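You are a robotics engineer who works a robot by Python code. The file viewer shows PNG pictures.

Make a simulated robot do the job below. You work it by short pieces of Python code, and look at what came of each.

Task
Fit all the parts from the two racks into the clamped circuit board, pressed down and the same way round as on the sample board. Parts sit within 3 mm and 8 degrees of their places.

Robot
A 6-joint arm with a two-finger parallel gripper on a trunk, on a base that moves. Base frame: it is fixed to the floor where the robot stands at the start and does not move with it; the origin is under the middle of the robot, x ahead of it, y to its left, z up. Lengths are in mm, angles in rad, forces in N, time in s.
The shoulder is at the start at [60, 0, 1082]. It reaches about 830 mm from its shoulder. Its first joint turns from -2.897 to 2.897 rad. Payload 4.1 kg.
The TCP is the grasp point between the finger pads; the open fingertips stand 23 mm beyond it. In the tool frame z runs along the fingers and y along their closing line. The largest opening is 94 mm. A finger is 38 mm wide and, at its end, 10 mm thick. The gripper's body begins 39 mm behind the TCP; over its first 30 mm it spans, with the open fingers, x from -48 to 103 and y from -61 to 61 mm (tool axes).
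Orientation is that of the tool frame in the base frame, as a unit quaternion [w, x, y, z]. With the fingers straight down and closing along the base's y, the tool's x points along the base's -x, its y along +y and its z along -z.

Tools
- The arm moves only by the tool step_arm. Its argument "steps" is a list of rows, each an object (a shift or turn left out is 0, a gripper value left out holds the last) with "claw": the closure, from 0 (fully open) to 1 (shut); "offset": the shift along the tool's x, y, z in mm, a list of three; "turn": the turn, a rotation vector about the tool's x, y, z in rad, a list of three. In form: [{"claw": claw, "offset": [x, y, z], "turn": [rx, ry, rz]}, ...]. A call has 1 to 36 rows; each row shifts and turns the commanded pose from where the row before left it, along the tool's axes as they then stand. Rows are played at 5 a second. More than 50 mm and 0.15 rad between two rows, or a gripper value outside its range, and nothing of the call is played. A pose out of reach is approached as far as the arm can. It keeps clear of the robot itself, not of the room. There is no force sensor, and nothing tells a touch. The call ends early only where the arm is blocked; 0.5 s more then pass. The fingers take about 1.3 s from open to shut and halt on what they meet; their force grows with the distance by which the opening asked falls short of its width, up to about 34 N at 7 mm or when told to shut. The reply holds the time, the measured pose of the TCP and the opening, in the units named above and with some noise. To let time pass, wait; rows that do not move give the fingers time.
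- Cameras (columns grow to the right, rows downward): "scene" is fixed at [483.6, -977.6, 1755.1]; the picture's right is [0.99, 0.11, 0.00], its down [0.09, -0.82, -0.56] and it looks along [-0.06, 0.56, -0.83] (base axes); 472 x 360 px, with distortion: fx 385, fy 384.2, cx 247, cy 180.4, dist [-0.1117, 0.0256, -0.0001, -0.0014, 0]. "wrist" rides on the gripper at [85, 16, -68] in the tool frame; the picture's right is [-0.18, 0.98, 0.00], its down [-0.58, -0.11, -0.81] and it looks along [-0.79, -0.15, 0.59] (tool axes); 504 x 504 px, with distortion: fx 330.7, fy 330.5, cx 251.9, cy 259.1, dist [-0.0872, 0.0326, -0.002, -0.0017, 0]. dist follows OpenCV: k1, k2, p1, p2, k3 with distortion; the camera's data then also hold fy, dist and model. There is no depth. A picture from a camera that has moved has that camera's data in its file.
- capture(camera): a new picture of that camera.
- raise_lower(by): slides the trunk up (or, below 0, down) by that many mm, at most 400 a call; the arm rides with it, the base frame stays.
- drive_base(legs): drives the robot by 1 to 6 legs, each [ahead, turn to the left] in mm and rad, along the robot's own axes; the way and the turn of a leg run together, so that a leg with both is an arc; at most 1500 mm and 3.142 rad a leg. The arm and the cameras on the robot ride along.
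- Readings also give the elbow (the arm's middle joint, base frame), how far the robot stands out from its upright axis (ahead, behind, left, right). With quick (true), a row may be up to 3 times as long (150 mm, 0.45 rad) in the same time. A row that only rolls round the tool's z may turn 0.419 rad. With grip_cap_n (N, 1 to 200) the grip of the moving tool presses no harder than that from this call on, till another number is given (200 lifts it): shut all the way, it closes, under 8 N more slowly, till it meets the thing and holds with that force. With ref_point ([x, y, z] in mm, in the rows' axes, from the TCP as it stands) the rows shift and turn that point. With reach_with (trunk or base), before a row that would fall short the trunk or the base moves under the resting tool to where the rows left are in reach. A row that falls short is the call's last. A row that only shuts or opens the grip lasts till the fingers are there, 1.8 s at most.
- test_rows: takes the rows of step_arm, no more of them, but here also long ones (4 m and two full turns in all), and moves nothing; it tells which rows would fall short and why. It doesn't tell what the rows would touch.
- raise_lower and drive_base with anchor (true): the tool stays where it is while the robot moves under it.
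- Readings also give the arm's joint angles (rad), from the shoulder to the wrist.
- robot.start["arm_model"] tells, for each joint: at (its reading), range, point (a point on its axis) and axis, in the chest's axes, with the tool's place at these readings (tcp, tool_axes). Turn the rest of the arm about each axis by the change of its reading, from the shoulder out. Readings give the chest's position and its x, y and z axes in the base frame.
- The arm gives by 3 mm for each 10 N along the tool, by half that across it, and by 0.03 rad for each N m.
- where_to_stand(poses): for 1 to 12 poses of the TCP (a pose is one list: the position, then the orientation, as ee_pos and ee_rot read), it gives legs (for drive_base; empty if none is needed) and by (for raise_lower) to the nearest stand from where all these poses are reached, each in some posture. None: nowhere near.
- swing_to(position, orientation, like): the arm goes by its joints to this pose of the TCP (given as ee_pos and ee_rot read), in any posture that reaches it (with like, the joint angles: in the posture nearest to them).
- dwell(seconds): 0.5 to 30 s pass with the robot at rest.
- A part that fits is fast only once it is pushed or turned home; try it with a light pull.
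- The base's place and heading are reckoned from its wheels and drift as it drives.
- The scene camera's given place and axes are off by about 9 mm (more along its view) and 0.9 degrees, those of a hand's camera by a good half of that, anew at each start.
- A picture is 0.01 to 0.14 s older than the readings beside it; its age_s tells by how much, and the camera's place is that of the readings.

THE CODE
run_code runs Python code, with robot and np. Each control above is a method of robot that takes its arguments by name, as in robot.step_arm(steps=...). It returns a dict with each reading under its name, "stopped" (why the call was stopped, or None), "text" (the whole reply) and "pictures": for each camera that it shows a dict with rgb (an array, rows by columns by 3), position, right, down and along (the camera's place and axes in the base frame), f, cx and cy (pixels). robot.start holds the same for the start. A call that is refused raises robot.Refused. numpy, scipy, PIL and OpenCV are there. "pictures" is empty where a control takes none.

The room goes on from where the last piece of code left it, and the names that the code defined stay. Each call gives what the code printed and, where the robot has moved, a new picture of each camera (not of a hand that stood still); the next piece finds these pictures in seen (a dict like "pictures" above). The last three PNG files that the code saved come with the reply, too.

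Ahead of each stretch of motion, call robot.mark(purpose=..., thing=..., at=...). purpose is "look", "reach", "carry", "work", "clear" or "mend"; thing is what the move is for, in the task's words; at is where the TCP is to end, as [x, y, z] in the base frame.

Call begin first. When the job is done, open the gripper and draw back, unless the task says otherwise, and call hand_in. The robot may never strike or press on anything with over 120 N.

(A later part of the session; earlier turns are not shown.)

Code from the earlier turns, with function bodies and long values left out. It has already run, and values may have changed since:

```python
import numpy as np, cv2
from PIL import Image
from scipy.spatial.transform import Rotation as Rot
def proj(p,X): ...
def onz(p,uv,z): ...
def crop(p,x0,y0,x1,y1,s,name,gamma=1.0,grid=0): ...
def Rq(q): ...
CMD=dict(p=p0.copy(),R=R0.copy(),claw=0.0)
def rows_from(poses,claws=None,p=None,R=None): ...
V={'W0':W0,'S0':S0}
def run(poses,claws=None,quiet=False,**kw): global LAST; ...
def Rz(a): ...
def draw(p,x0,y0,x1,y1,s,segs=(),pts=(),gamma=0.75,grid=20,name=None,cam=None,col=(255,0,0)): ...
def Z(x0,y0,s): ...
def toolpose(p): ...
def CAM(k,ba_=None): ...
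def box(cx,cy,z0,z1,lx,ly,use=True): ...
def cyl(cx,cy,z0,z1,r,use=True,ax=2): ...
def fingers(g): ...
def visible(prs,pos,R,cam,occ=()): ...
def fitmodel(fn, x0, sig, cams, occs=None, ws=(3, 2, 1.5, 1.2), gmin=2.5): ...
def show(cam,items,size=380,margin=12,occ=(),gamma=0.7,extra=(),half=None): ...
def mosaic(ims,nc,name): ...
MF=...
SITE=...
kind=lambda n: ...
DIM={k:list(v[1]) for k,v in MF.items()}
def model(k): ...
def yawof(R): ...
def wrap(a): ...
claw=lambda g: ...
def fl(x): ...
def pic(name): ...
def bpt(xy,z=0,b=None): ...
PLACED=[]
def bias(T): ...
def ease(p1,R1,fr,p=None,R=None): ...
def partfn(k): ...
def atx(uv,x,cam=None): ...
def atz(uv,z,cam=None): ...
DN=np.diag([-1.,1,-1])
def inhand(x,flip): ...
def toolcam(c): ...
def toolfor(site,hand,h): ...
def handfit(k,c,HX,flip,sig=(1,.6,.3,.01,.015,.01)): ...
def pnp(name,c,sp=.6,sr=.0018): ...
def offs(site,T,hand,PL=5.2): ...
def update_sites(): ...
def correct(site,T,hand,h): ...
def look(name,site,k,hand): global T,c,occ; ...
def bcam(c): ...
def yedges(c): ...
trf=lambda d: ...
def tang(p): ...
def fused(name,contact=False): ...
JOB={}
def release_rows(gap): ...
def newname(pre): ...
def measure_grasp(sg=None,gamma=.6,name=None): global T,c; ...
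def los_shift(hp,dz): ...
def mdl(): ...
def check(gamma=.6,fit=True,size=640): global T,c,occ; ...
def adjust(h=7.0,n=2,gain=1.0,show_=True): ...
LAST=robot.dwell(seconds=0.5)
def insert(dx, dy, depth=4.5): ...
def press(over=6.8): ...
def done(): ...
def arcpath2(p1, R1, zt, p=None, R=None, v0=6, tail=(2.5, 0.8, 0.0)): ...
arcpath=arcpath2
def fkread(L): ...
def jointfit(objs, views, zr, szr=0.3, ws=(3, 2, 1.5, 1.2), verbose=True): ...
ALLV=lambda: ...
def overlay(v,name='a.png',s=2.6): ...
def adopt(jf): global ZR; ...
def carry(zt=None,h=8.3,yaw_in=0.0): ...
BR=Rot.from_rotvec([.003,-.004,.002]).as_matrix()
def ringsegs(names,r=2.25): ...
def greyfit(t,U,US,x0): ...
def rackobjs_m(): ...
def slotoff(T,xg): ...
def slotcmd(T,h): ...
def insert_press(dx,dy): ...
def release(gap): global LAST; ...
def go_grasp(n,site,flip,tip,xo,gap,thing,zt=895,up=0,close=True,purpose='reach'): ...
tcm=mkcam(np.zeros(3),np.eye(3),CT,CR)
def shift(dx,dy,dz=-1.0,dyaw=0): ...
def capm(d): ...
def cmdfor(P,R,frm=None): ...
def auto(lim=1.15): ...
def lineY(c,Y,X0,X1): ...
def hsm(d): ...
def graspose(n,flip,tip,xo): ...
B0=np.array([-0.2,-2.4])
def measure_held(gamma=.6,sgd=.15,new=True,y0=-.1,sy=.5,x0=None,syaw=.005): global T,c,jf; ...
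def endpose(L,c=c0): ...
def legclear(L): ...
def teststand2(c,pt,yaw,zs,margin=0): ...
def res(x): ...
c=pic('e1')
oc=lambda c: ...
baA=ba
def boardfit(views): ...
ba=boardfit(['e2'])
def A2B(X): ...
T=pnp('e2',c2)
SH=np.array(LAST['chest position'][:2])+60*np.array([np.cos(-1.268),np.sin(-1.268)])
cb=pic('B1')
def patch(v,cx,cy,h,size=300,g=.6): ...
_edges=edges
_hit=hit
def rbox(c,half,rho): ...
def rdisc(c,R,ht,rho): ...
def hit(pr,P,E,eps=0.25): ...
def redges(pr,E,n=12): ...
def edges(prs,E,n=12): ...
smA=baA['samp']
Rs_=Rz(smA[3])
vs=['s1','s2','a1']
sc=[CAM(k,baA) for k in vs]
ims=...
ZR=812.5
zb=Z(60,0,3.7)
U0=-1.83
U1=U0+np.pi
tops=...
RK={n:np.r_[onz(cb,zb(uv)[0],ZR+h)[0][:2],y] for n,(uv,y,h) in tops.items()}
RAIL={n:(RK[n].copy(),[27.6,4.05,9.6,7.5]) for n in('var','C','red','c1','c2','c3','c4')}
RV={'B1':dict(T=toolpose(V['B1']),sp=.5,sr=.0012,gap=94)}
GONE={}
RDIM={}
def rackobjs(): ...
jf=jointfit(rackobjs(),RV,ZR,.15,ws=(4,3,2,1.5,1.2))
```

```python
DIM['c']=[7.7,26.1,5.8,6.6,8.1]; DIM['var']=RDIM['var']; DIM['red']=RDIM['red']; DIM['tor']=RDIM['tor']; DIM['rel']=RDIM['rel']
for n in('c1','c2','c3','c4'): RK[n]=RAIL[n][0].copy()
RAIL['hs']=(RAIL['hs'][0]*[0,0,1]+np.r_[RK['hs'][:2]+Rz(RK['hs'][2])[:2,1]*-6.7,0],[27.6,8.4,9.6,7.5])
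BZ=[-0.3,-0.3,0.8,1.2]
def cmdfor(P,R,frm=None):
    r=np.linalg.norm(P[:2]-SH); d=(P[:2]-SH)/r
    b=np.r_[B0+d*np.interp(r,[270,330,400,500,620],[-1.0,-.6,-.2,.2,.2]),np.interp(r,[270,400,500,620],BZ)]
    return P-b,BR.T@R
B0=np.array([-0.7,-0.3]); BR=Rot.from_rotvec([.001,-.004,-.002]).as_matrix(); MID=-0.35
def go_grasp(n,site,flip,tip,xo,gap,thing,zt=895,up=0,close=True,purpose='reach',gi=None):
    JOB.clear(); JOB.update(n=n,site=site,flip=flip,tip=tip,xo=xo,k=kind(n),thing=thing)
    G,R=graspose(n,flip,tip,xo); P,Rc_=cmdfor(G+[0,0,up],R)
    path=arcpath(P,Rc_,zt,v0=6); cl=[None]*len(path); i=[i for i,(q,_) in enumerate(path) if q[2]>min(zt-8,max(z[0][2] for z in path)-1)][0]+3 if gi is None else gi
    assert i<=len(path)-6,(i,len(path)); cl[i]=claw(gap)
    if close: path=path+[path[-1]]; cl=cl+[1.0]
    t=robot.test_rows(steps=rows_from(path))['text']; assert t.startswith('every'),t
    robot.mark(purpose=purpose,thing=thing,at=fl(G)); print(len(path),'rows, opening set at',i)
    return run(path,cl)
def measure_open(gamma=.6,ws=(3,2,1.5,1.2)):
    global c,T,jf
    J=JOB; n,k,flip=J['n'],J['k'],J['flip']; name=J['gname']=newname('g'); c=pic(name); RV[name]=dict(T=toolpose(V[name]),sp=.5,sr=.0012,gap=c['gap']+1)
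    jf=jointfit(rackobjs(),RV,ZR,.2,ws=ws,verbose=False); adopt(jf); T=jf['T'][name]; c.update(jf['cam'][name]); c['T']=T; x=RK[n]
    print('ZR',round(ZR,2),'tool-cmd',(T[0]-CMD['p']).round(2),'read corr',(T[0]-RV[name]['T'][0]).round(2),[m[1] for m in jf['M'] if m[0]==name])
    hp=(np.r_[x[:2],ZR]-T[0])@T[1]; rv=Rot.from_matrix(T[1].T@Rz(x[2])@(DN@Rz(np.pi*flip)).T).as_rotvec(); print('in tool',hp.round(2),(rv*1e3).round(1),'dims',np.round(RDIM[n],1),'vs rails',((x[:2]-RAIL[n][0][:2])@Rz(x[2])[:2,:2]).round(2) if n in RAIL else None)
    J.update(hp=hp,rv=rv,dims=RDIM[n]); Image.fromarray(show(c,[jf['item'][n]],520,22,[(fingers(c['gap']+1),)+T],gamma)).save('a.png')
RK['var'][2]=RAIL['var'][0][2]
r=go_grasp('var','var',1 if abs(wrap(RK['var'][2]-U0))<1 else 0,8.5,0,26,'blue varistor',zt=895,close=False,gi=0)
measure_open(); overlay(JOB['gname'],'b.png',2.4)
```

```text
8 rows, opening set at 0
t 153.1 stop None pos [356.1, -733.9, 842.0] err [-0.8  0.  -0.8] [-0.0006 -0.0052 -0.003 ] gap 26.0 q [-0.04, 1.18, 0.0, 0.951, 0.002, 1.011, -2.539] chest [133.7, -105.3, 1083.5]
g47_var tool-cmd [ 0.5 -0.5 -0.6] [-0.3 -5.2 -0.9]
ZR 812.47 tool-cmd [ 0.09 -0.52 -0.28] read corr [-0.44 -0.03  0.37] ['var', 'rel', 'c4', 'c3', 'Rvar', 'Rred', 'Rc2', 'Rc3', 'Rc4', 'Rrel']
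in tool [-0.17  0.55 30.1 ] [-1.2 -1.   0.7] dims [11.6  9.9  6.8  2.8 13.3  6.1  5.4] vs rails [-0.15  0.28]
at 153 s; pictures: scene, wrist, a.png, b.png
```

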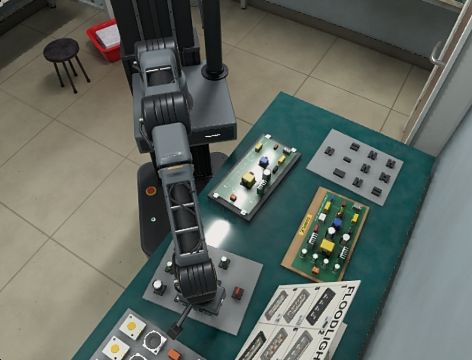

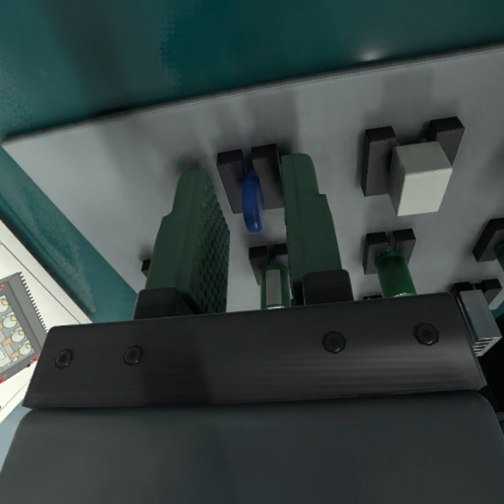

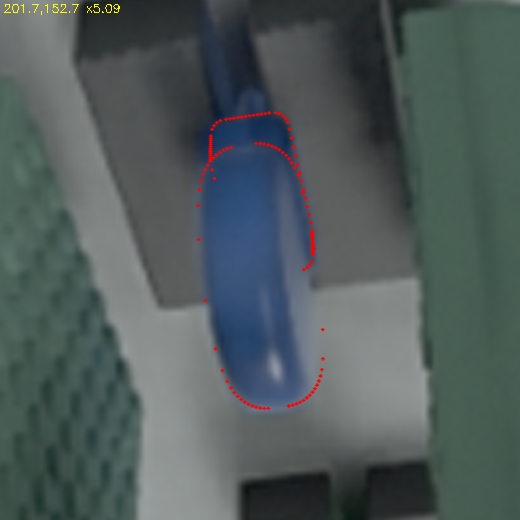

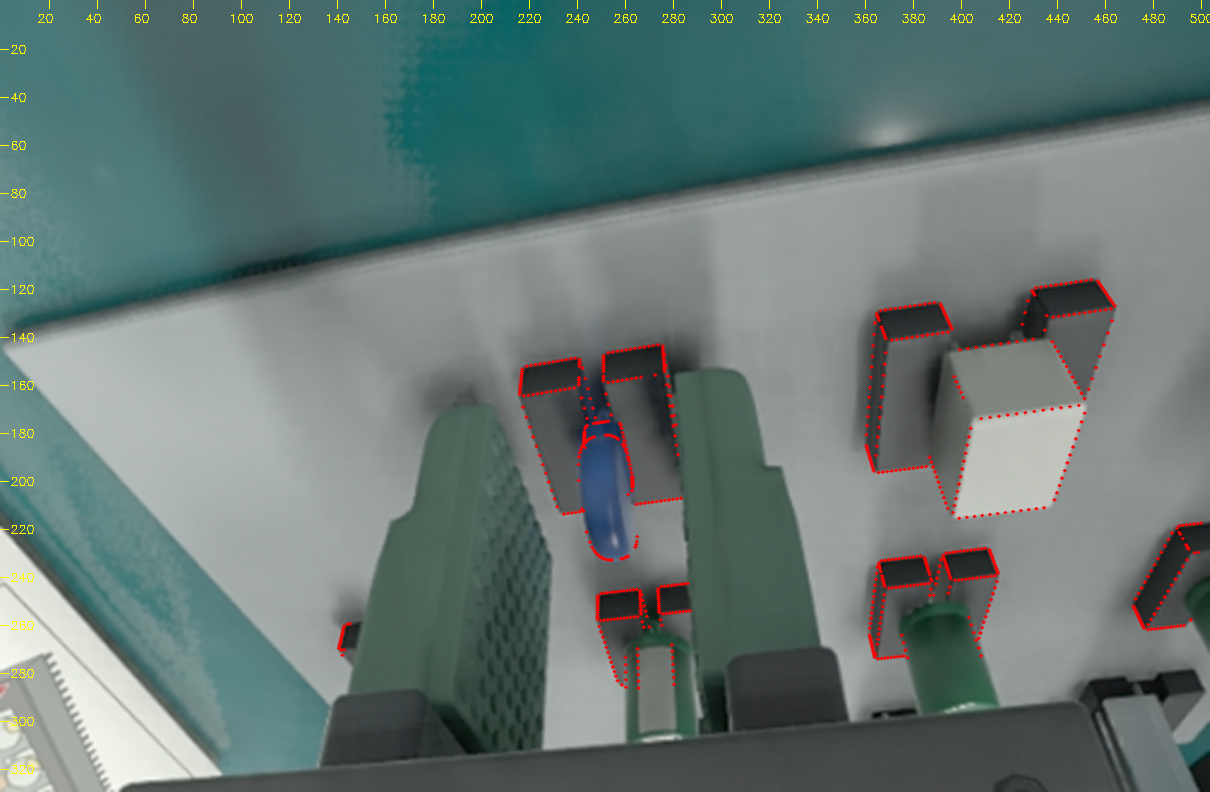

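```python
print(atz((250.8,170.8),36.1,tcm))
x=RK['rel']; pins=[np.r_[x[:2],ZR-5.6]+Rz(x[2])@np.array([-7.5,y,0]) for y in(-5,0,5)]
mosaic([draw(c,385,125,445,160,10,gamma=.5,grid=10),draw(c,385,125,445,160,10,gamma=.5,grid=10,pts=pins)],2,'b.png')
r=run([(CMD['p'],CMD['R'])],[1.0])
hp_open=JOB['hp'].copy()
measure_held(sgd=.05,gamma=.5)
crop(c,232,160,268,240,9,'c.png',gamma=.45,grid=5)
```

```text
[ 3.27758836  0.18521254 36.1       ]
t 154.0 stop None pos [356.1, -733.9, 841.9] err [-0.8  0.  -0.9] [-0.0006 -0.0052 -0.003 ] gap 4.8 q [-0.04, 1.18, 0.0, 0.951, 0.002, 1.011, -2.539] chest [133.7, -105.3, 1083.5]
h48_var tool-cmd [ 0.5 -0.5 -0.7] [-0.3 -5.1 -1. ]
ZR 812.38 tool-cmd [ 0.31 -0.63 -0.47] read corr [-0.22 -0.09  0.23] ['rel', 'red', 'c3', 'Rvar', 'Rred', 'Rc2', 'Rc3', 'Rrel'] gap 4.8
before closing [-0.24  0.67 30.  ] [-1.2 -1.  -0.8]
held [-0.46 -0.2  30.  ] [ 0.1 -1.1 -0.3] dims [11.77  9.96  6.78  2.77 13.23  6.04  5.61] [0.13 0.09] 0.5
at 154 s; pictures: scene, wrist, b.png, a.png, c.png
```

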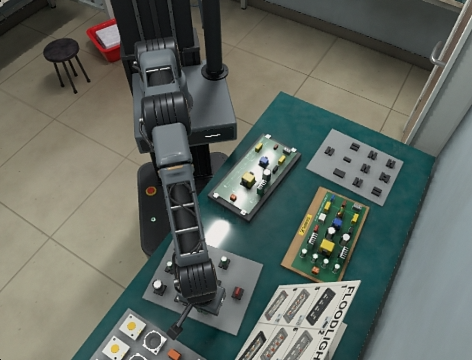

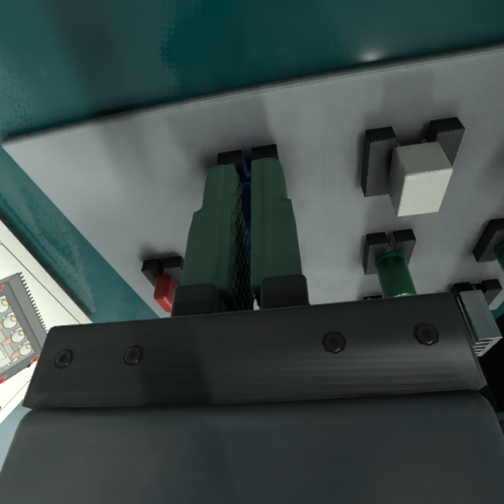

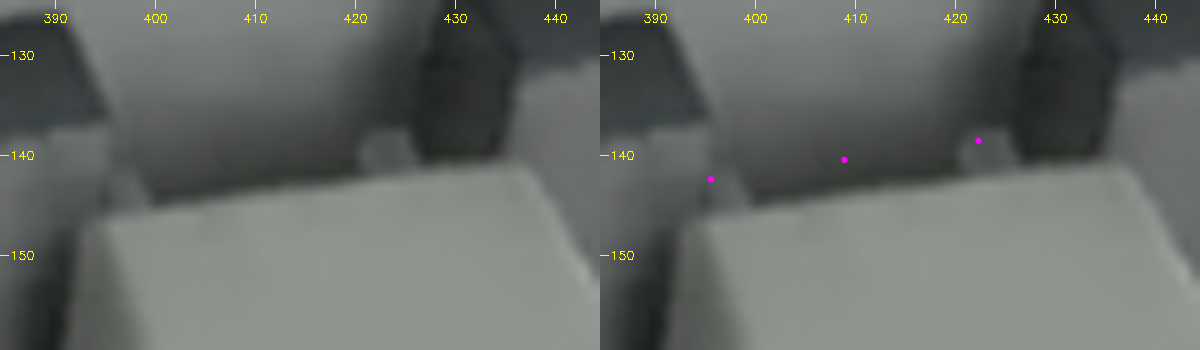

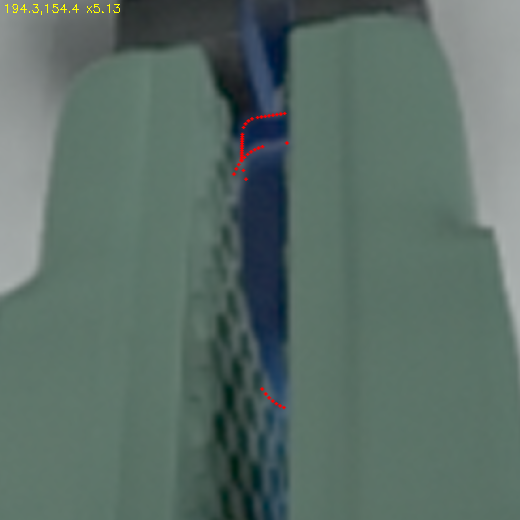

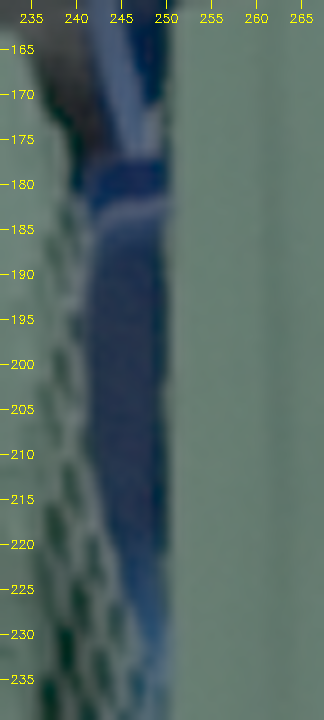

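```python
RK['rel'][2]-=np.pi
JOB['flip']=1; JOB['hp']=np.array([-0.55,-0.15,30.0])
carry(zt=898)
crop(c,232,150,268,195,16,'c.png',gamma=.5,grid=5)
```

```text
19 rows
t 158.1 stop None pos [465.7, -208.2, 861.8] err [-1.3  0.4 -0.6] [ 0.0027 -0.0018  0.0062] gap 4.8 q [-1.121, 0.464, 0.0, 2.339, 0.0, 0.342, -1.222] chest [133.8, -105.2, 1083.4]
p49_var tool-cmd [-0.4  0.6 -0.3] [ 2.3 -1.   5.6]
hand fit - assumed [0.59 0.05 0.  ] [ 0.2  0.1 -0.1] [0.12 0.08] 0.48
pnp n 4 [-0.3  -1.12  0.36] [-0.3 -0.1 -0.3] rms px 0.06
var origin off [-0.01  0.71  8.67] tips off [-0.01  0.69  2.67] rot mrad [-3.  -0.5  7.3]
bias [-0.66 -0.56  0.07] [ 2.  -1.2  5.3]
at 158 s; pictures: scene, wrist, a.png, c.png
```

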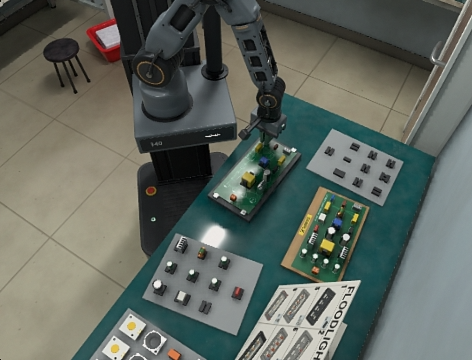

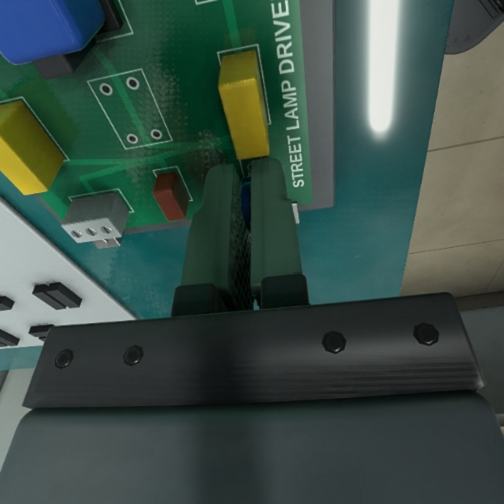

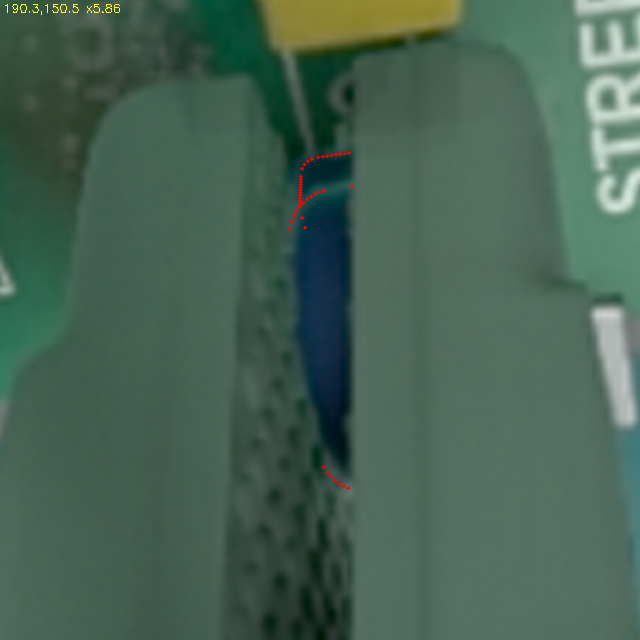

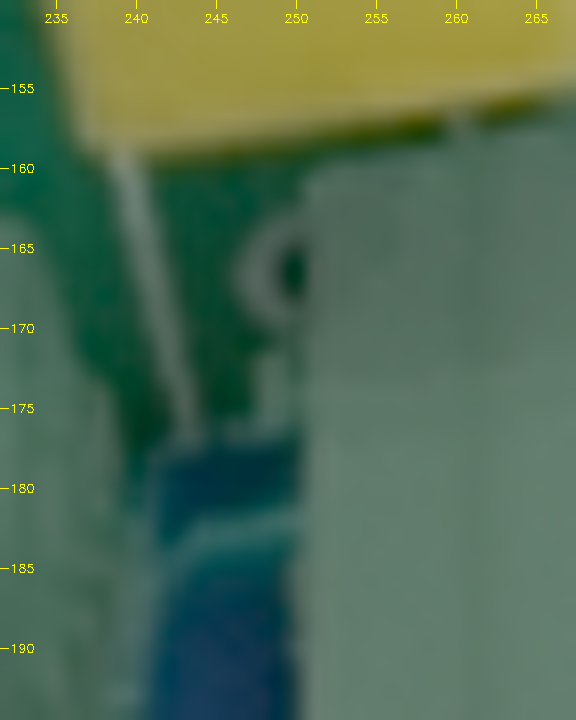

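```python
print(proj(c,bpt(ba['holes']['var.0'])))
auto()
```

```text
[[251.75607321 166.79524346]]
t 159.4 stop None pos [466.9, -208.7, 856.7] err [ 0.3 -0.4  1.4] [0.0034 0.001  0.0062] gap 4.8 q [-1.121, 0.485, 0.0, 2.335, 0.002, 0.325, -1.222] chest [133.9, -105.2, 1083.4]
p50_var tool-cmd [0.6 0.1 1.1] [2.7 0.6 6.3]
hand fit - assumed [-0.17 -0.05 -0.  ] [0.4 0.6 0.2] [0.1  0.08] 0.47
pnp n 4 [-0.83 -0.54 -0.38] [ 0.2  0.2 -0.9] rms px 0.05
var origin off [-0.3   0.42  2.15] tips off [-0.3   0.39 -3.85] rot mrad [-5.1 -0.6  7.4]
bias [-0.27 -0.44  0.72] [2.9 0.8 5.4]
t 160.2 stop None pos [466.0, -208.9, 852.0] err [-0.6 -0.6  5.7] [ 0.0027 -0.0018  0.0079] gap 4.8 q [-1.121, 0.497, 0.0, 2.334, 0.003, 0.314, -1.225] chest [134.9, -105.8, 1083.3]
p51_var tool-cmd [ 0.1 -0.4  6.4] [ 2.5 -1.5  6.7]
hand fit - assumed [0.89 0.75 0.  ] [-0.2  0.3  0.8] [0.1  0.09] 0.52
pnp n 4 [-0.51  0.12  0.55] [ 0.1 -0.2 -0.4] rms px 0.07
var origin off [-0.39  0.26 -0.57] tips off [-0.39  0.24 -6.57] rot mrad [-2.7  0.3  8.3]
bias [-0.44 -0.27  6.95] [ 2.6 -1.8  6.3]
at 160 s; pictures: scene, wrist, a.png
```

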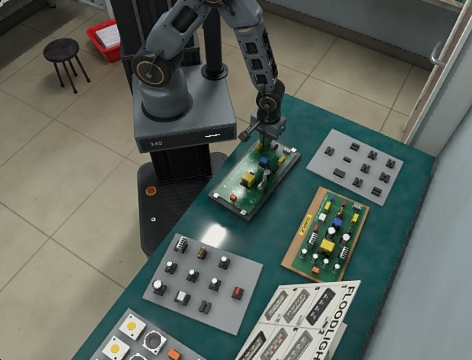

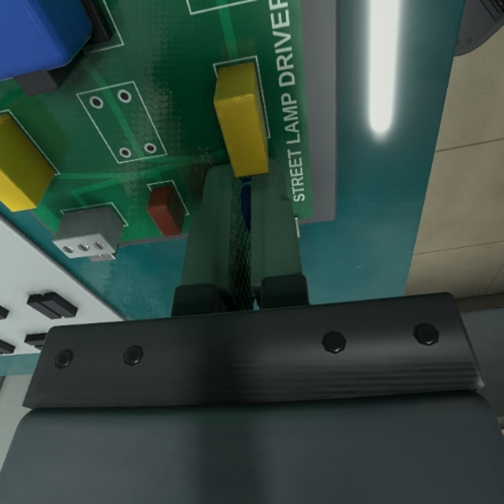

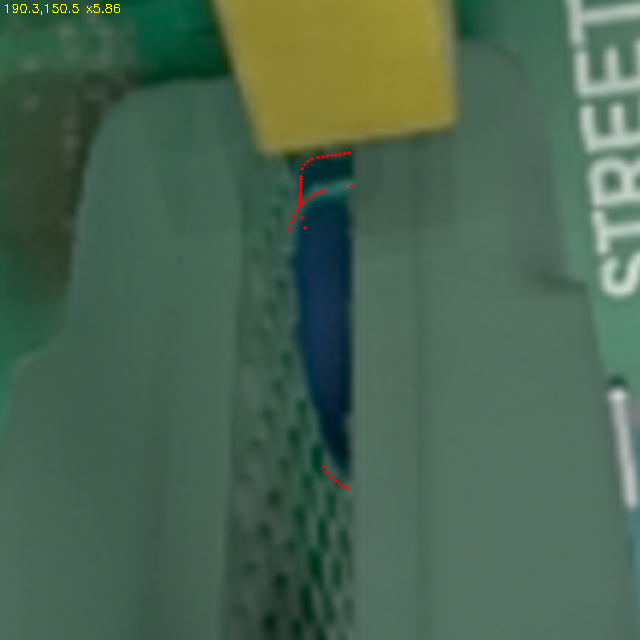

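```python
import inspect
print({k:np.round(v,1).tolist() for k,v in SITE.items()})
release(13)
```

```text
{'y1': [-73.7, -42.0], 'y2': [-73.5, 41.9], 'rel': [-34.7, -42.1], 'fus': [-109.6, -2.0], 'red': [4.3, -44.2], 'grey': [-113.5, 36.0], 'org': [118.0, -0.4], 'br': [-34.6, 43.9], 'C1': [4.3, -4.2], 'C2': [4.4, 37.8], 'c1': [88.0, -46.2], 'c2': [88.1, -15.3], 'c3': [88.2, 14.6], 'c4': [88.3, 45.6], 'hs1': [47.2, -39.7], 'hs2': [47.3, 48.2], 'blu': [-34.6, 1.9], 'tr': [47.2, 1.7], 'tor': [-73.6, -0.1], 'var': [-109.6, -38.0]}
t 161.0 stop None pos [466.5, -210.0, 852.6] err [-0.1 -1.7  1.2] [ 0.0062  0.0003 -0.0037] gap 13.0 q [-1.117, 0.497, 0.0, 2.334, 0.007, 0.314, -1.222] chest [134.2, -105.3, 1081.5]
placed ['y2', 'org', 'tr', 'blu', 'y1', 'fus', 'grey', 'br', 'C2', 'hs2', 'var']
at 161 s; pictures: scene, wrist
```

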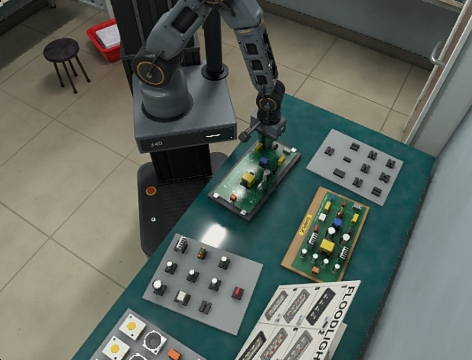

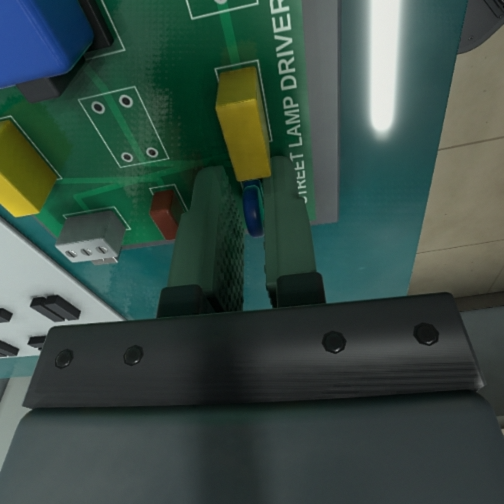

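```python
BZ=[-0.3,-0.3,-0.3,-0.3]
for n in('tor','red'):
    if RK[n][2]>0: RK[n][2]-=np.pi
BB={'y':[(0,0,25.7,10.7,19.6)],'rel':[(0,0,20.8,16,16)],'fus':[(0,0,17,8.5,12.5)],'red':[(0,0,19.7,8.5,15.5)],'grey':[(0,0,12.6,23,16.5)],'org':[(0,0,13,16,16)],'br':[(0,0,23.8,8.1,18.8)],
 'C':[(0,0,24.4,None,36.2)],'c':[(0,0,15.5,None,26.2)],'hs':[(0,0,32.1,13.3,32),(0,-8.8,14.3,4.6,23.7)],'blu':[(0,0,22.8,25.8,3.4),(0,0,27.5,8.8,24),(0,0,19,23,26)],'tr':[(0,0,34.5,35.9,3.4),(0,0,39.5,11.9,31.2),(0,0,27,32,33)],'var':[(0,0,20,7,21.8)],'tor':[(0,0,26.5,18.1,2.6),(0,0,27.4,13.8,32.3)]}
def obstacles(skip=()):
    O=[]
    for n in PLACED:
        if n not in skip: O+=[('B'+n,bpt(SITE[n]),ba['Rb'],b) for b in BB[kind(n)]]
    for n,x in RK.items():
        if n in GONE or n in skip: continue
        O+=[('R'+n,np.r_[x[:2],ZR],Rz(x[2]),b) for b in BB[kind(n)]]
    for sx in(-1,1):
        for sy in(-1,1): O.append(('clamp',bpt((sx*141,sy*49)),ba['Rb'],(0,0,22,16,10)))
    return O
def boxpts(cx,cy,lx,ly,z0,z1,step=2.5):
    g=lambda a,b:np.linspace(a,b,max(2,int(abs(b-a)/step)+2))
    if ly is None:
        a=np.linspace(0,2*np.pi,28,endpoint=False); return np.array([(cx+lx/2*np.cos(t),cy+lx/2*np.sin(t),z) for t in a for z in g(z0,z1)])
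    X,Y,Z=np.meshgrid(g(cx-lx/2,cx+lx/2),g(cy-ly/2,cy+ly/2),g(z0,z1),indexing='ij'); m=np.zeros(X.shape,bool); m[[0,-1]]=m[:,[0,-1]]=m[:,:,[0,-1]]=True
    return np.stack([X[m],Y[m],Z[m]],1)
def sdist(P,o):
    _,po,Ro,(cx,cy,lx,ly,h)=o; q=(P-po)@Ro-[cx,cy,h/2]
    d=np.stack([np.hypot(q[:,0],q[:,1])-lx/2,abs(q[:,2])-h/2],1) if ly is None else abs(q)-[lx/2,ly/2,h/2]
    return np.linalg.norm(np.maximum(d,0),axis=1)+np.minimum(d.max(1),0)
def fingerpts(g): return np.vstack([boxpts(0,s*(g/2+5),38,10,2,23) for s in(-1,1)]+[boxpts(0,s*(g/2+6.5),38,13,-30,2,4) for s in(-1,1)])
def clearance(path,gaps,hand=None,k=None,skip=(),show=5):
    poses=[(CMD['p'],CMD['R'])]+list(path); gaps=list(gaps) if np.ndim(gaps) else [gaps]*len(poses); O=obstacles(skip); best={}
    pp=None
    if hand is not None:
        pp=np.vstack([boxpts(b[0],b[1],b[2],b[3],0,b[4]) for b in BB[k]]+[boxpts(0,0,BB[k][0][2]*.8,(BB[k][0][3] or BB[k][0][2])*.6,-6,0)]); pp=hand[0]+pp@hand[1].T
    for i in range(len(poses)-1):
        F=fingerpts(max(gaps[min(i,len(gaps)-1)],gaps[min(i+1,len(gaps)-1)]))
        for u in(0,.25,.5,.75,1):
            p=poses[i][0]*(1-u)+poses[i+1][0]*u; R=poses[i][1]@Rot.from_rotvec(u*Rot.from_matrix(poses[i][1].T@poses[i+1][1]).as_rotvec()).as_matrix()
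            p=p+(p-cmdfor(p,R)[0]); R=BR@R
            for tag,Q in(('f',F),('p',pp)):
                if Q is None: continue
                W=p+Q@R.T
                for o in O:
                    if np.linalg.norm(o[1][:2]-p[:2])>90: continue
                    d=sdist(W,o).min(); key=tag+':'+o[0]
                    if d<best.get(key,(1e9,))[0]: best[key]=(round(float(d),1),i+u)
    print(len(path),'rows; clear',sorted(best.items(),key=lambda kv:kv[1][0])[:show]); return best
def try_grasp(n,flip,tip,xo,gap,zt=895,gi=None):
    G,R=graspose(n,flip,tip,xo); P,Rc_=cmdfor(G,R); path=arcpath(P,Rc_,zt,v0=6)
    i=[i for i,(q,_) in enumerate(path) if q[2]>min(zt-8,max(z[0][2] for z in path)-1)][0]+3 if gi is None else gi
    g0=94*(1-CMD['claw']); print('tool yaw',round(yawof(R),2),'opening at',i,robot.test_rows(steps=rows_from(path))['text'][:60])
    clearance(path,[g0]*(i+1)+[gap]*len(path),show=7)
print(list(GONE))
try_grasp('tor',1,10,1,26,895)
try_grasp('tor',1,10,1,26,900)
```

```text
['var']
tool yaw 1.32 opening at 4 every row is in reach
16 rows; clear [('f:clamp', (1.9, 0)), ('f:Bvar', (2.3, 0)), ('f:By1', (3.6, 1)), ('f:Rtor', (6.1, 16)), ('f:Btr', (14.9, 6.25)), ('f:Bfus', (15.9, 0.5)), ('f:Bblu', (21.9, 4.25))]
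tool yaw 1.32 opening at 5 every row is in reach
17 rows; clear [('f:clamp', (1.9, 0)), ('f:Bvar', (2.3, 0)), ('f:By1', (3.6, 1)), ('f:Rtor', (6.1, 17)), ('f:Bfus', (15.9, 0.5)), ('f:Btr', (19.9, 6.5)), ('f:Rhs', (24.8, 15))]
at 161 s; pictures: scene, wrist
```

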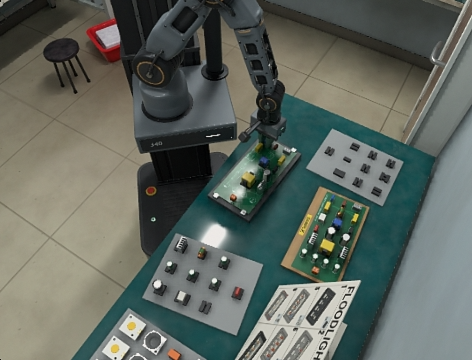

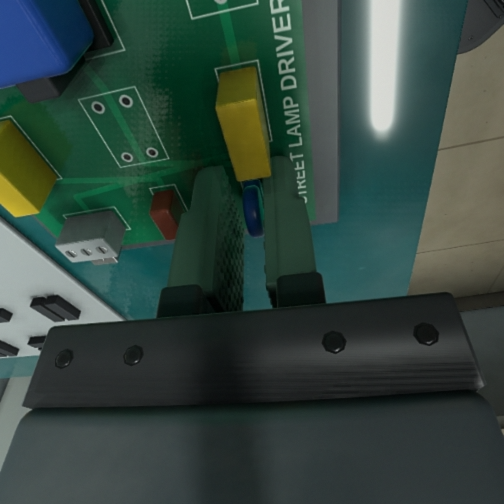

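```python
go_grasp('tor','tor',1,10,1,26,'ring choke',zt=895,close=False)
measure_open()
```

```text
16 rows, opening set at 4
t 164.4 stop None pos [329.6, -599.4, 845.5] err [ 0.3 -0.8 -0.2] [-0.0015 -0.0008 -0.0048] gap 25.8 q [-0.084, 0.787, 0.0, 1.737, -0.007, 0.616, -2.496] chest [134.2, -105.5, 1081.7]
g52_tor tool-cmd [ 0.5 -0.8  0.5] [-2.9 -0.2 -3.9]
ZR 812.37 tool-cmd [ 0.77 -1.17  0.24] read corr [ 0.3  -0.34 -0.28] ['c4', 'c3', 'c2', 'c1', 'tor', 'hs', 'Rc1', 'Rc2', 'Rc3', 'Rc4', 'Rhs']
in tool [ 0.07  1.44 33.55] [ 2.6 -4.6 -5.6] dims [27.2 17.9  1.9 18.1 13.3 13.5] vs rails None
at 164 s; pictures: scene, wrist, a.png
```

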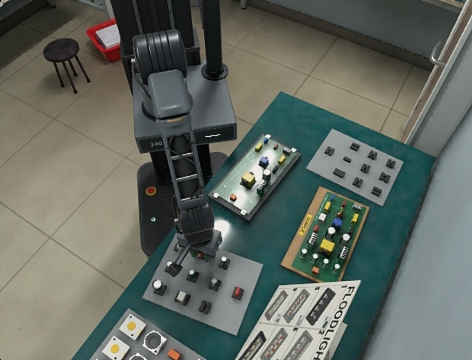

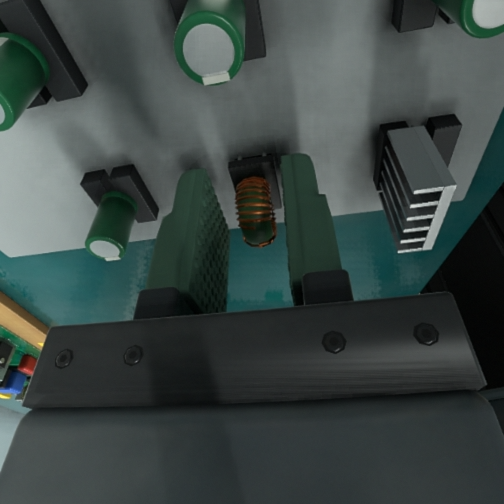

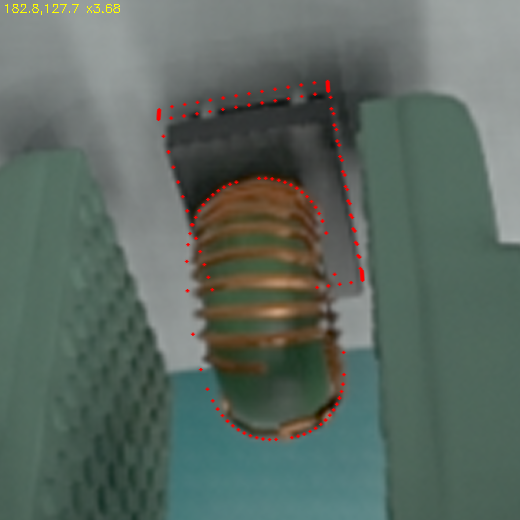

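```python
im=c['rgb'][140:260,200:320].astype(float)/255
Image.fromarray((cv2.resize(im,None,fx=8,fy=8,interpolation=cv2.INTER_CUBIC).clip(0,1)**.55*255).astype(np.uint8)).save('a.png')
print(RAIL.keys())
```

```text
dict_keys(['var', 'C', 'red', 'c1', 'c2', 'c3', 'c4', 'rel', 'hs'])
at 164 s; pictures: a.png
```

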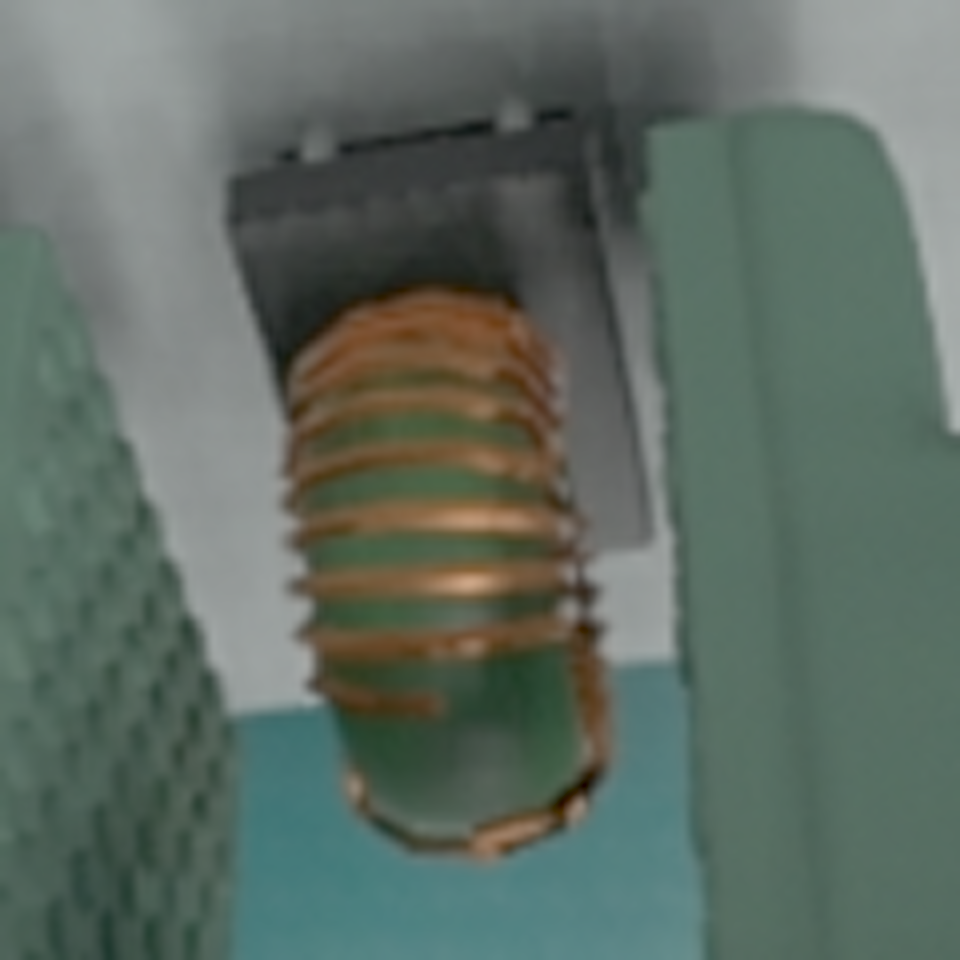

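```python
tcm=toolcam(c)
U=lambda x,y:np.array([200+(x+.5)/8-.5,140+(y+.5)/8-.5])
zb=JOB['hp'][2]
for nm,uv in dict(nbl=U(228,180),nbr=U(587,118),fbr=U(656,520)).items(): print(nm,atz(uv,zb,tcm).round(2))
for h in(3,3.5,4,4.5):
    print(h,[atz(uv,zb-h,tcm).round(2)[:2] for uv in (U(228,226),U(592,168),U(650,545))])
for uv in(U(315,122),U(510,97)): print('pin tip',atz(uv,zb+6,tcm).round(2),atz(uv,zb+5,tcm).round(2))
print({n:(np.array(xy)-SITE['tor']).round(2) for n,xy in ba['holes'].items() if np.hypot(*(np.array(xy)-SITE['tor']))<16})
```

```text
nbl [11.22 -7.32 33.55]
nbr [11.52 10.46 33.55]
fbr [-15.85  10.44  33.55]
3 [array([10.8 , -7.29]), array([10.87, 10.49]), array([-14.7 ,  10.09])]
3.5 [array([11.18, -7.17]), array([11.25, 10.52]), array([-14.2 ,  10.12])]
4 [array([11.56, -7.05]), array([11.64, 10.56]), array([-13.69,  10.16])]
4.5 [array([11.95, -6.93]), array([12.02, 10.59]), array([-13.18,  10.19])]
pin tip [ 9.44 -3.51 39.55] [10.15 -3.32 38.55]
pin tip [ 9.06  6.44 39.55] [ 9.78  6.54 38.55]
{'tor.0': array([ 9.99, -5.02]), 'tor.1': array([-9.99, -4.97]), 'tor.2': array([9.99, 4.98]), 'tor.3': array([-9.99,  5.02])}
at 164 s; pictures: none, as the robot has not moved
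```

```python
DIM['tor']=[25.4,17.7,3.7,18.3,13.4,13.5]; RDIM['tor']=list(DIM['tor'])
RK['tor'][:2]=(T[0]+T[1]@np.array([-1.3,1.5,33.55]))[:2]
p=CMD['p']+CMD['R']@np.array([0,1.5,0])
run([(p,CMD['R']),(p,CMD['R'])],[None,1.0])
measure_held(sgd=.3,gamma=.55,x0=-1.3)
```

```text
t 165.5 stop None pos [327.8, -597.9, 846.5] err [0.  0.3 0.8] [-0.0014 -0.0008  0.0051] gap 12.2 q [-0.08, 0.784, 0.0, 1.745, -0.007, 0.611, -2.508] chest [134.2, -105.4, 1081.7]
h53_tor tool-cmd [ 0.3 -0.2  0.6] [-1.6 -0.5  5.7]
ZR 812.4 tool-cmd [ 0.28 -0.42  0.31] read corr [ 0.03 -0.25 -0.31] ['c4', 'c3', 'c2', 'c1', 'hs', 'Rc1', 'Rc2', 'Rc3', 'Rc4', 'Rhs'] gap 12.2
before closing [-0.09 -0.52 33.6 ] [ 2.8 -4.   6.2]
held [ 0.04  0.04 33.6 ] [ 0.  -4.1  0.2] dims [25.61 17.55  4.49 17.44 13.39 13.3 ] [0.16 0.11] 0.46
at 166 s; pictures: scene, wrist, a.png
```

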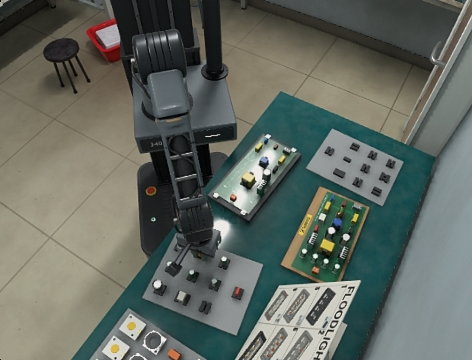

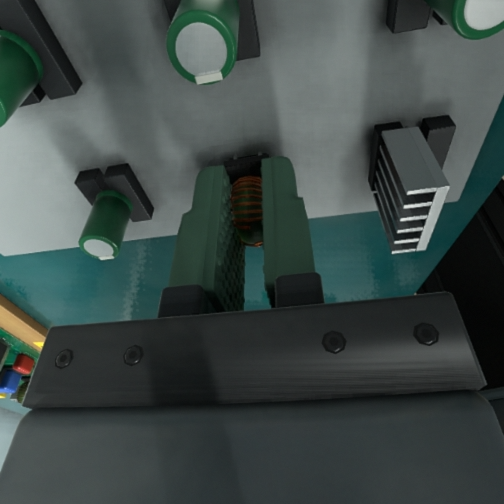

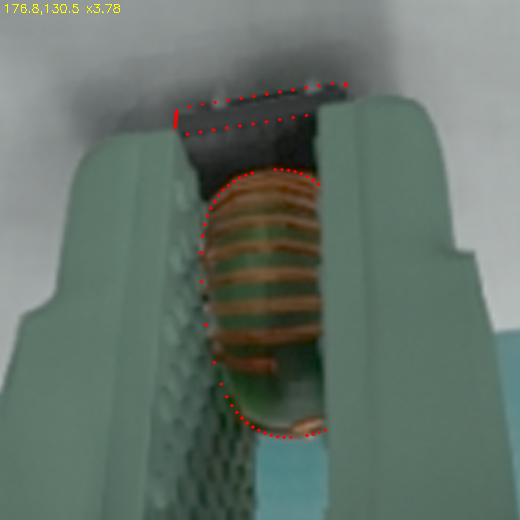

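```python
tcm=toolcam(c)
hp=JOB['hp']; 
def pinsegs(hp,rv,flip,P,L=6):
    p,R=inhand(np.r_[hp,rv],flip); return [(p+R@[x,y,0],p+R@[x,y,-L]) for x,y in P]
im=c['rgb'][140:200,215:285].astype(float)/255
Image.fromarray((cv2.resize(im,None,fx=14,fy=14,interpolation=cv2.INTER_CUBIC).clip(0,1)**.5*255).astype(np.uint8)).save('a.png')
draw(tcm,215,140,285,200,14,segs=pinsegs(hp,JOB['rv'],1,[(-10,-5),(-10,5)]),gamma=.5,name='b.png',grid=10);
```

```text
at 166 s; pictures: a.png, b.png
```

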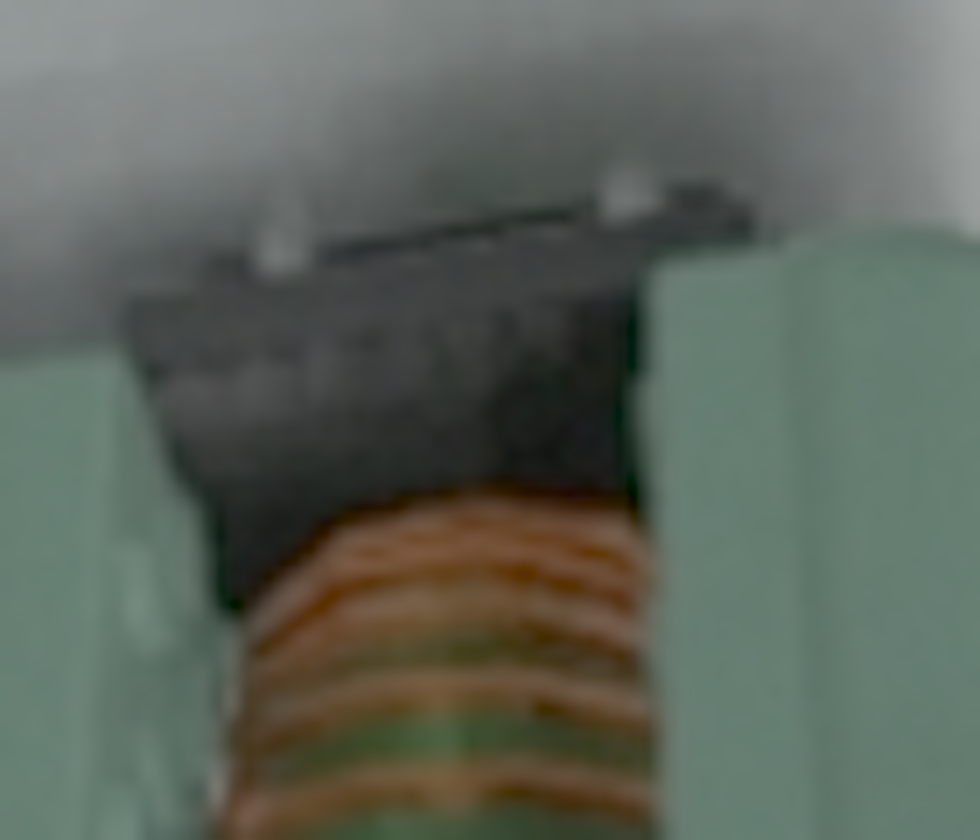

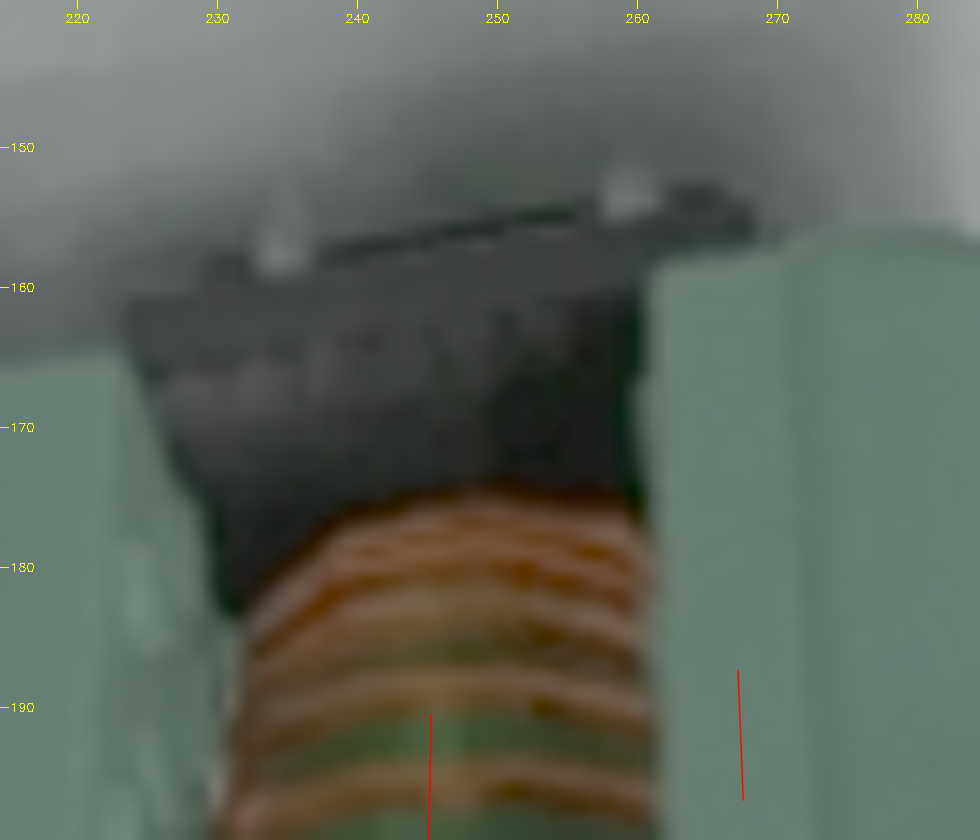

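```python
U=lambda x,y:np.array([215+(x+.5)/14-.5,140+(y+.5)/14-.5]); zb=hp[2]
for nm,uv in dict(nbl=U(125,303),nbm=U(470,245),nbr=U(745,203)).items(): print(nm,atz(uv,zb,tcm).round(2))
for uv in(U(282,205),U(628,168)): print('pin tip',atz(uv,zb+6,tcm).round(2),atz(uv,zb+5,tcm).round(2))
h2=np.array([-1.0,0.1,zb])
draw(tcm,215,140,285,200,14,segs=pinsegs(h2,JOB['rv'],1,[(10,-5),(10,5)])+[(h2+[12.7,-8.85,0],h2+[12.7,8.85,0]),(h2+[12.7,-8.85,-3.7],h2+[12.7,8.85,-3.7])],gamma=.5,name='b.png',grid=10);
```

```text
nbl [11.95 -8.99 33.6 ]
nbm [12.02  0.86 33.6 ]
nbr [11.97  8.52 33.6 ]
pin tip [10.03 -5.14 39.6 ] [10.74 -4.94 38.6 ]
pin tip [ 9.39  4.9  39.6 ] [10.11  5.02 38.6 ]
at 166 s; pictures: b.png
```

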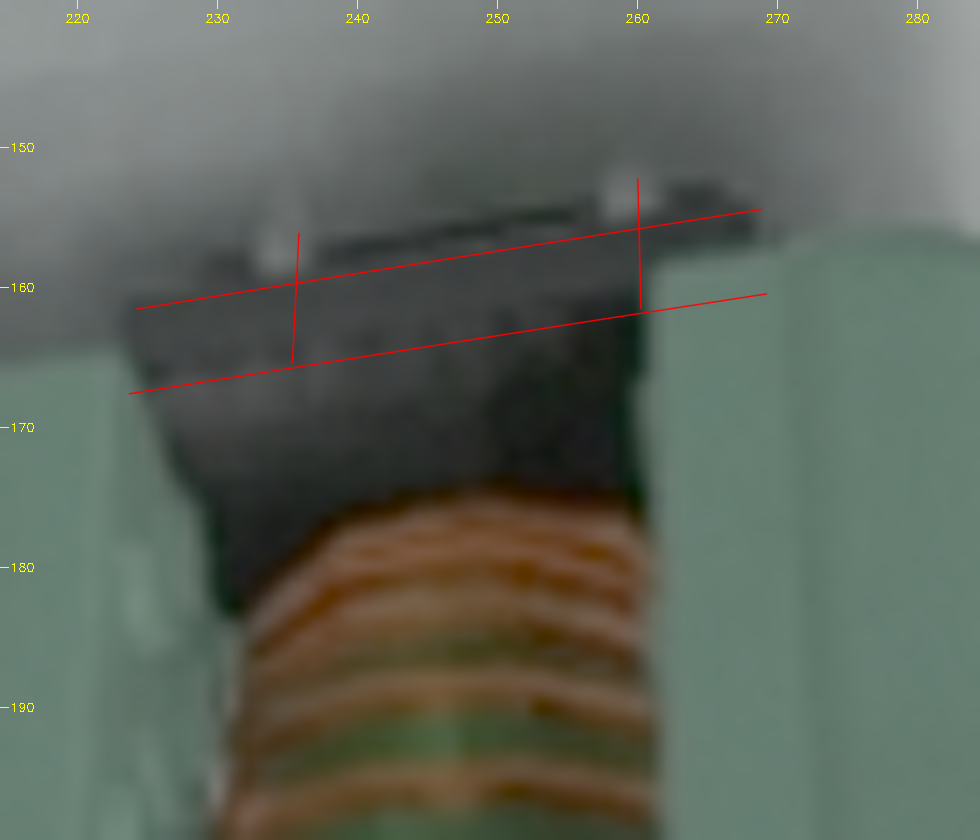

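```python
JOB['hp']=np.array([-0.7,-0.15,33.6]); JOB['dims']=[25.4,17.7,3.9,17.8,13.4,13.4]
def try_carry(zt,h=8.3,yaw_in=0.0):
    J=JOB; HX=np.array([*J['hp'],0,J['rv'][1],yaw_in]); hand=inhand(HX,J['flip'])
    P,R=toolfor(J['site'],hand,h); Pc,Rc_=cmdfor(P,R); path=arcpath(Pc,Rc_,zt,v0=4)
    print(robot.test_rows(steps=rows_from(path))['text'][:60])
    P2,R2=toolfor(J['site'],hand,0)
    return clearance(path+[cmdfor(P2,R2)],LAST['finger_gap']+1.5,hand,J['k'],show=8)
b=try_carry(866+33.6); b=try_carry(876+33.6)
```

```text
every row is in reach
17 rows; clear [('p:Btr', (2.8, 8.5)), ('f:Bblu', (5.6, 17)), ('p:Bblu', (7.2, 11.5)), ('f:Bfus', (9.2, 17)), ('p:BC2', (11.9, 9.25)), ('p:Bfus', (13.8, 17)), ('f:BC2', (16.4, 9)), ('f:Bgrey', (17.2, 17))]
every row is in reach
17 rows; clear [('f:Bblu', (5.6, 17)), ('f:Bfus', (9.2, 17)), ('p:Bblu', (11.5, 12.75)), ('p:Btr', (12.8, 8.5)), ('p:Bfus', (13.8, 17)), ('p:BC2', (17.1, 9.25)), ('f:Bgrey', (17.2, 17)), ('f:Bvar', (19.0, 17))]
at 166 s; pictures: scene, wrist
```

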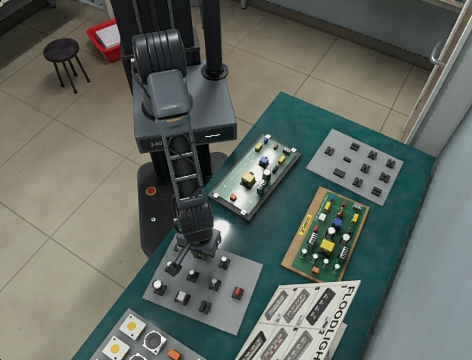

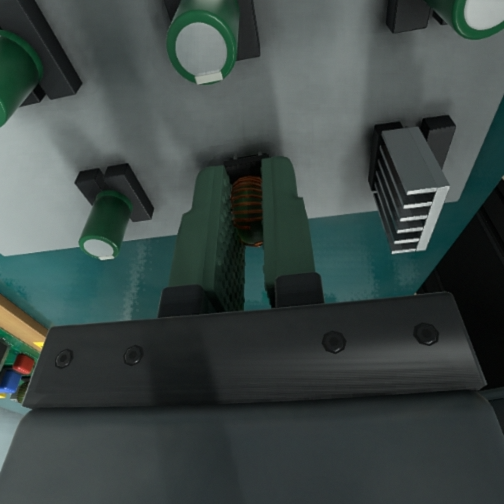

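```python
carry(zt=878+33.6)
```

```text
16 rows
t 169.0 stop None pos [483.0, -259.8, 865.7] err [ 0.4 -1.3 -0.3] [ 0.0064 -0.0049 -0.001 ] gap 12.2 q [-0.983, 0.494, 0.0, 2.25, 0.002, 0.4, -1.354] chest [134.3, -105.3, 1081.6]
p54_tor tool-cmd [ 0.3 -0.8 -0.4] [ 4.9 -4.6 -0. ]
hand fit - assumed [1.09 0.21 0.01] [ 0.5 -0.2  0.1] [0.12 0.11] 0.55
pnp n 3 [-0.71  0.57  0.55] [ 0.2  0.6 -0.5] rms px 0.05
tor origin off [-0.44  0.66  8.76] tips off [-0.46  0.64  2.76] rot mrad [-1.9  3.6  1.5]
bias [-0.42 -0.23  0.16] [ 5.1 -4.  -0.5]
at 169 s; pictures: scene, wrist, a.png
```

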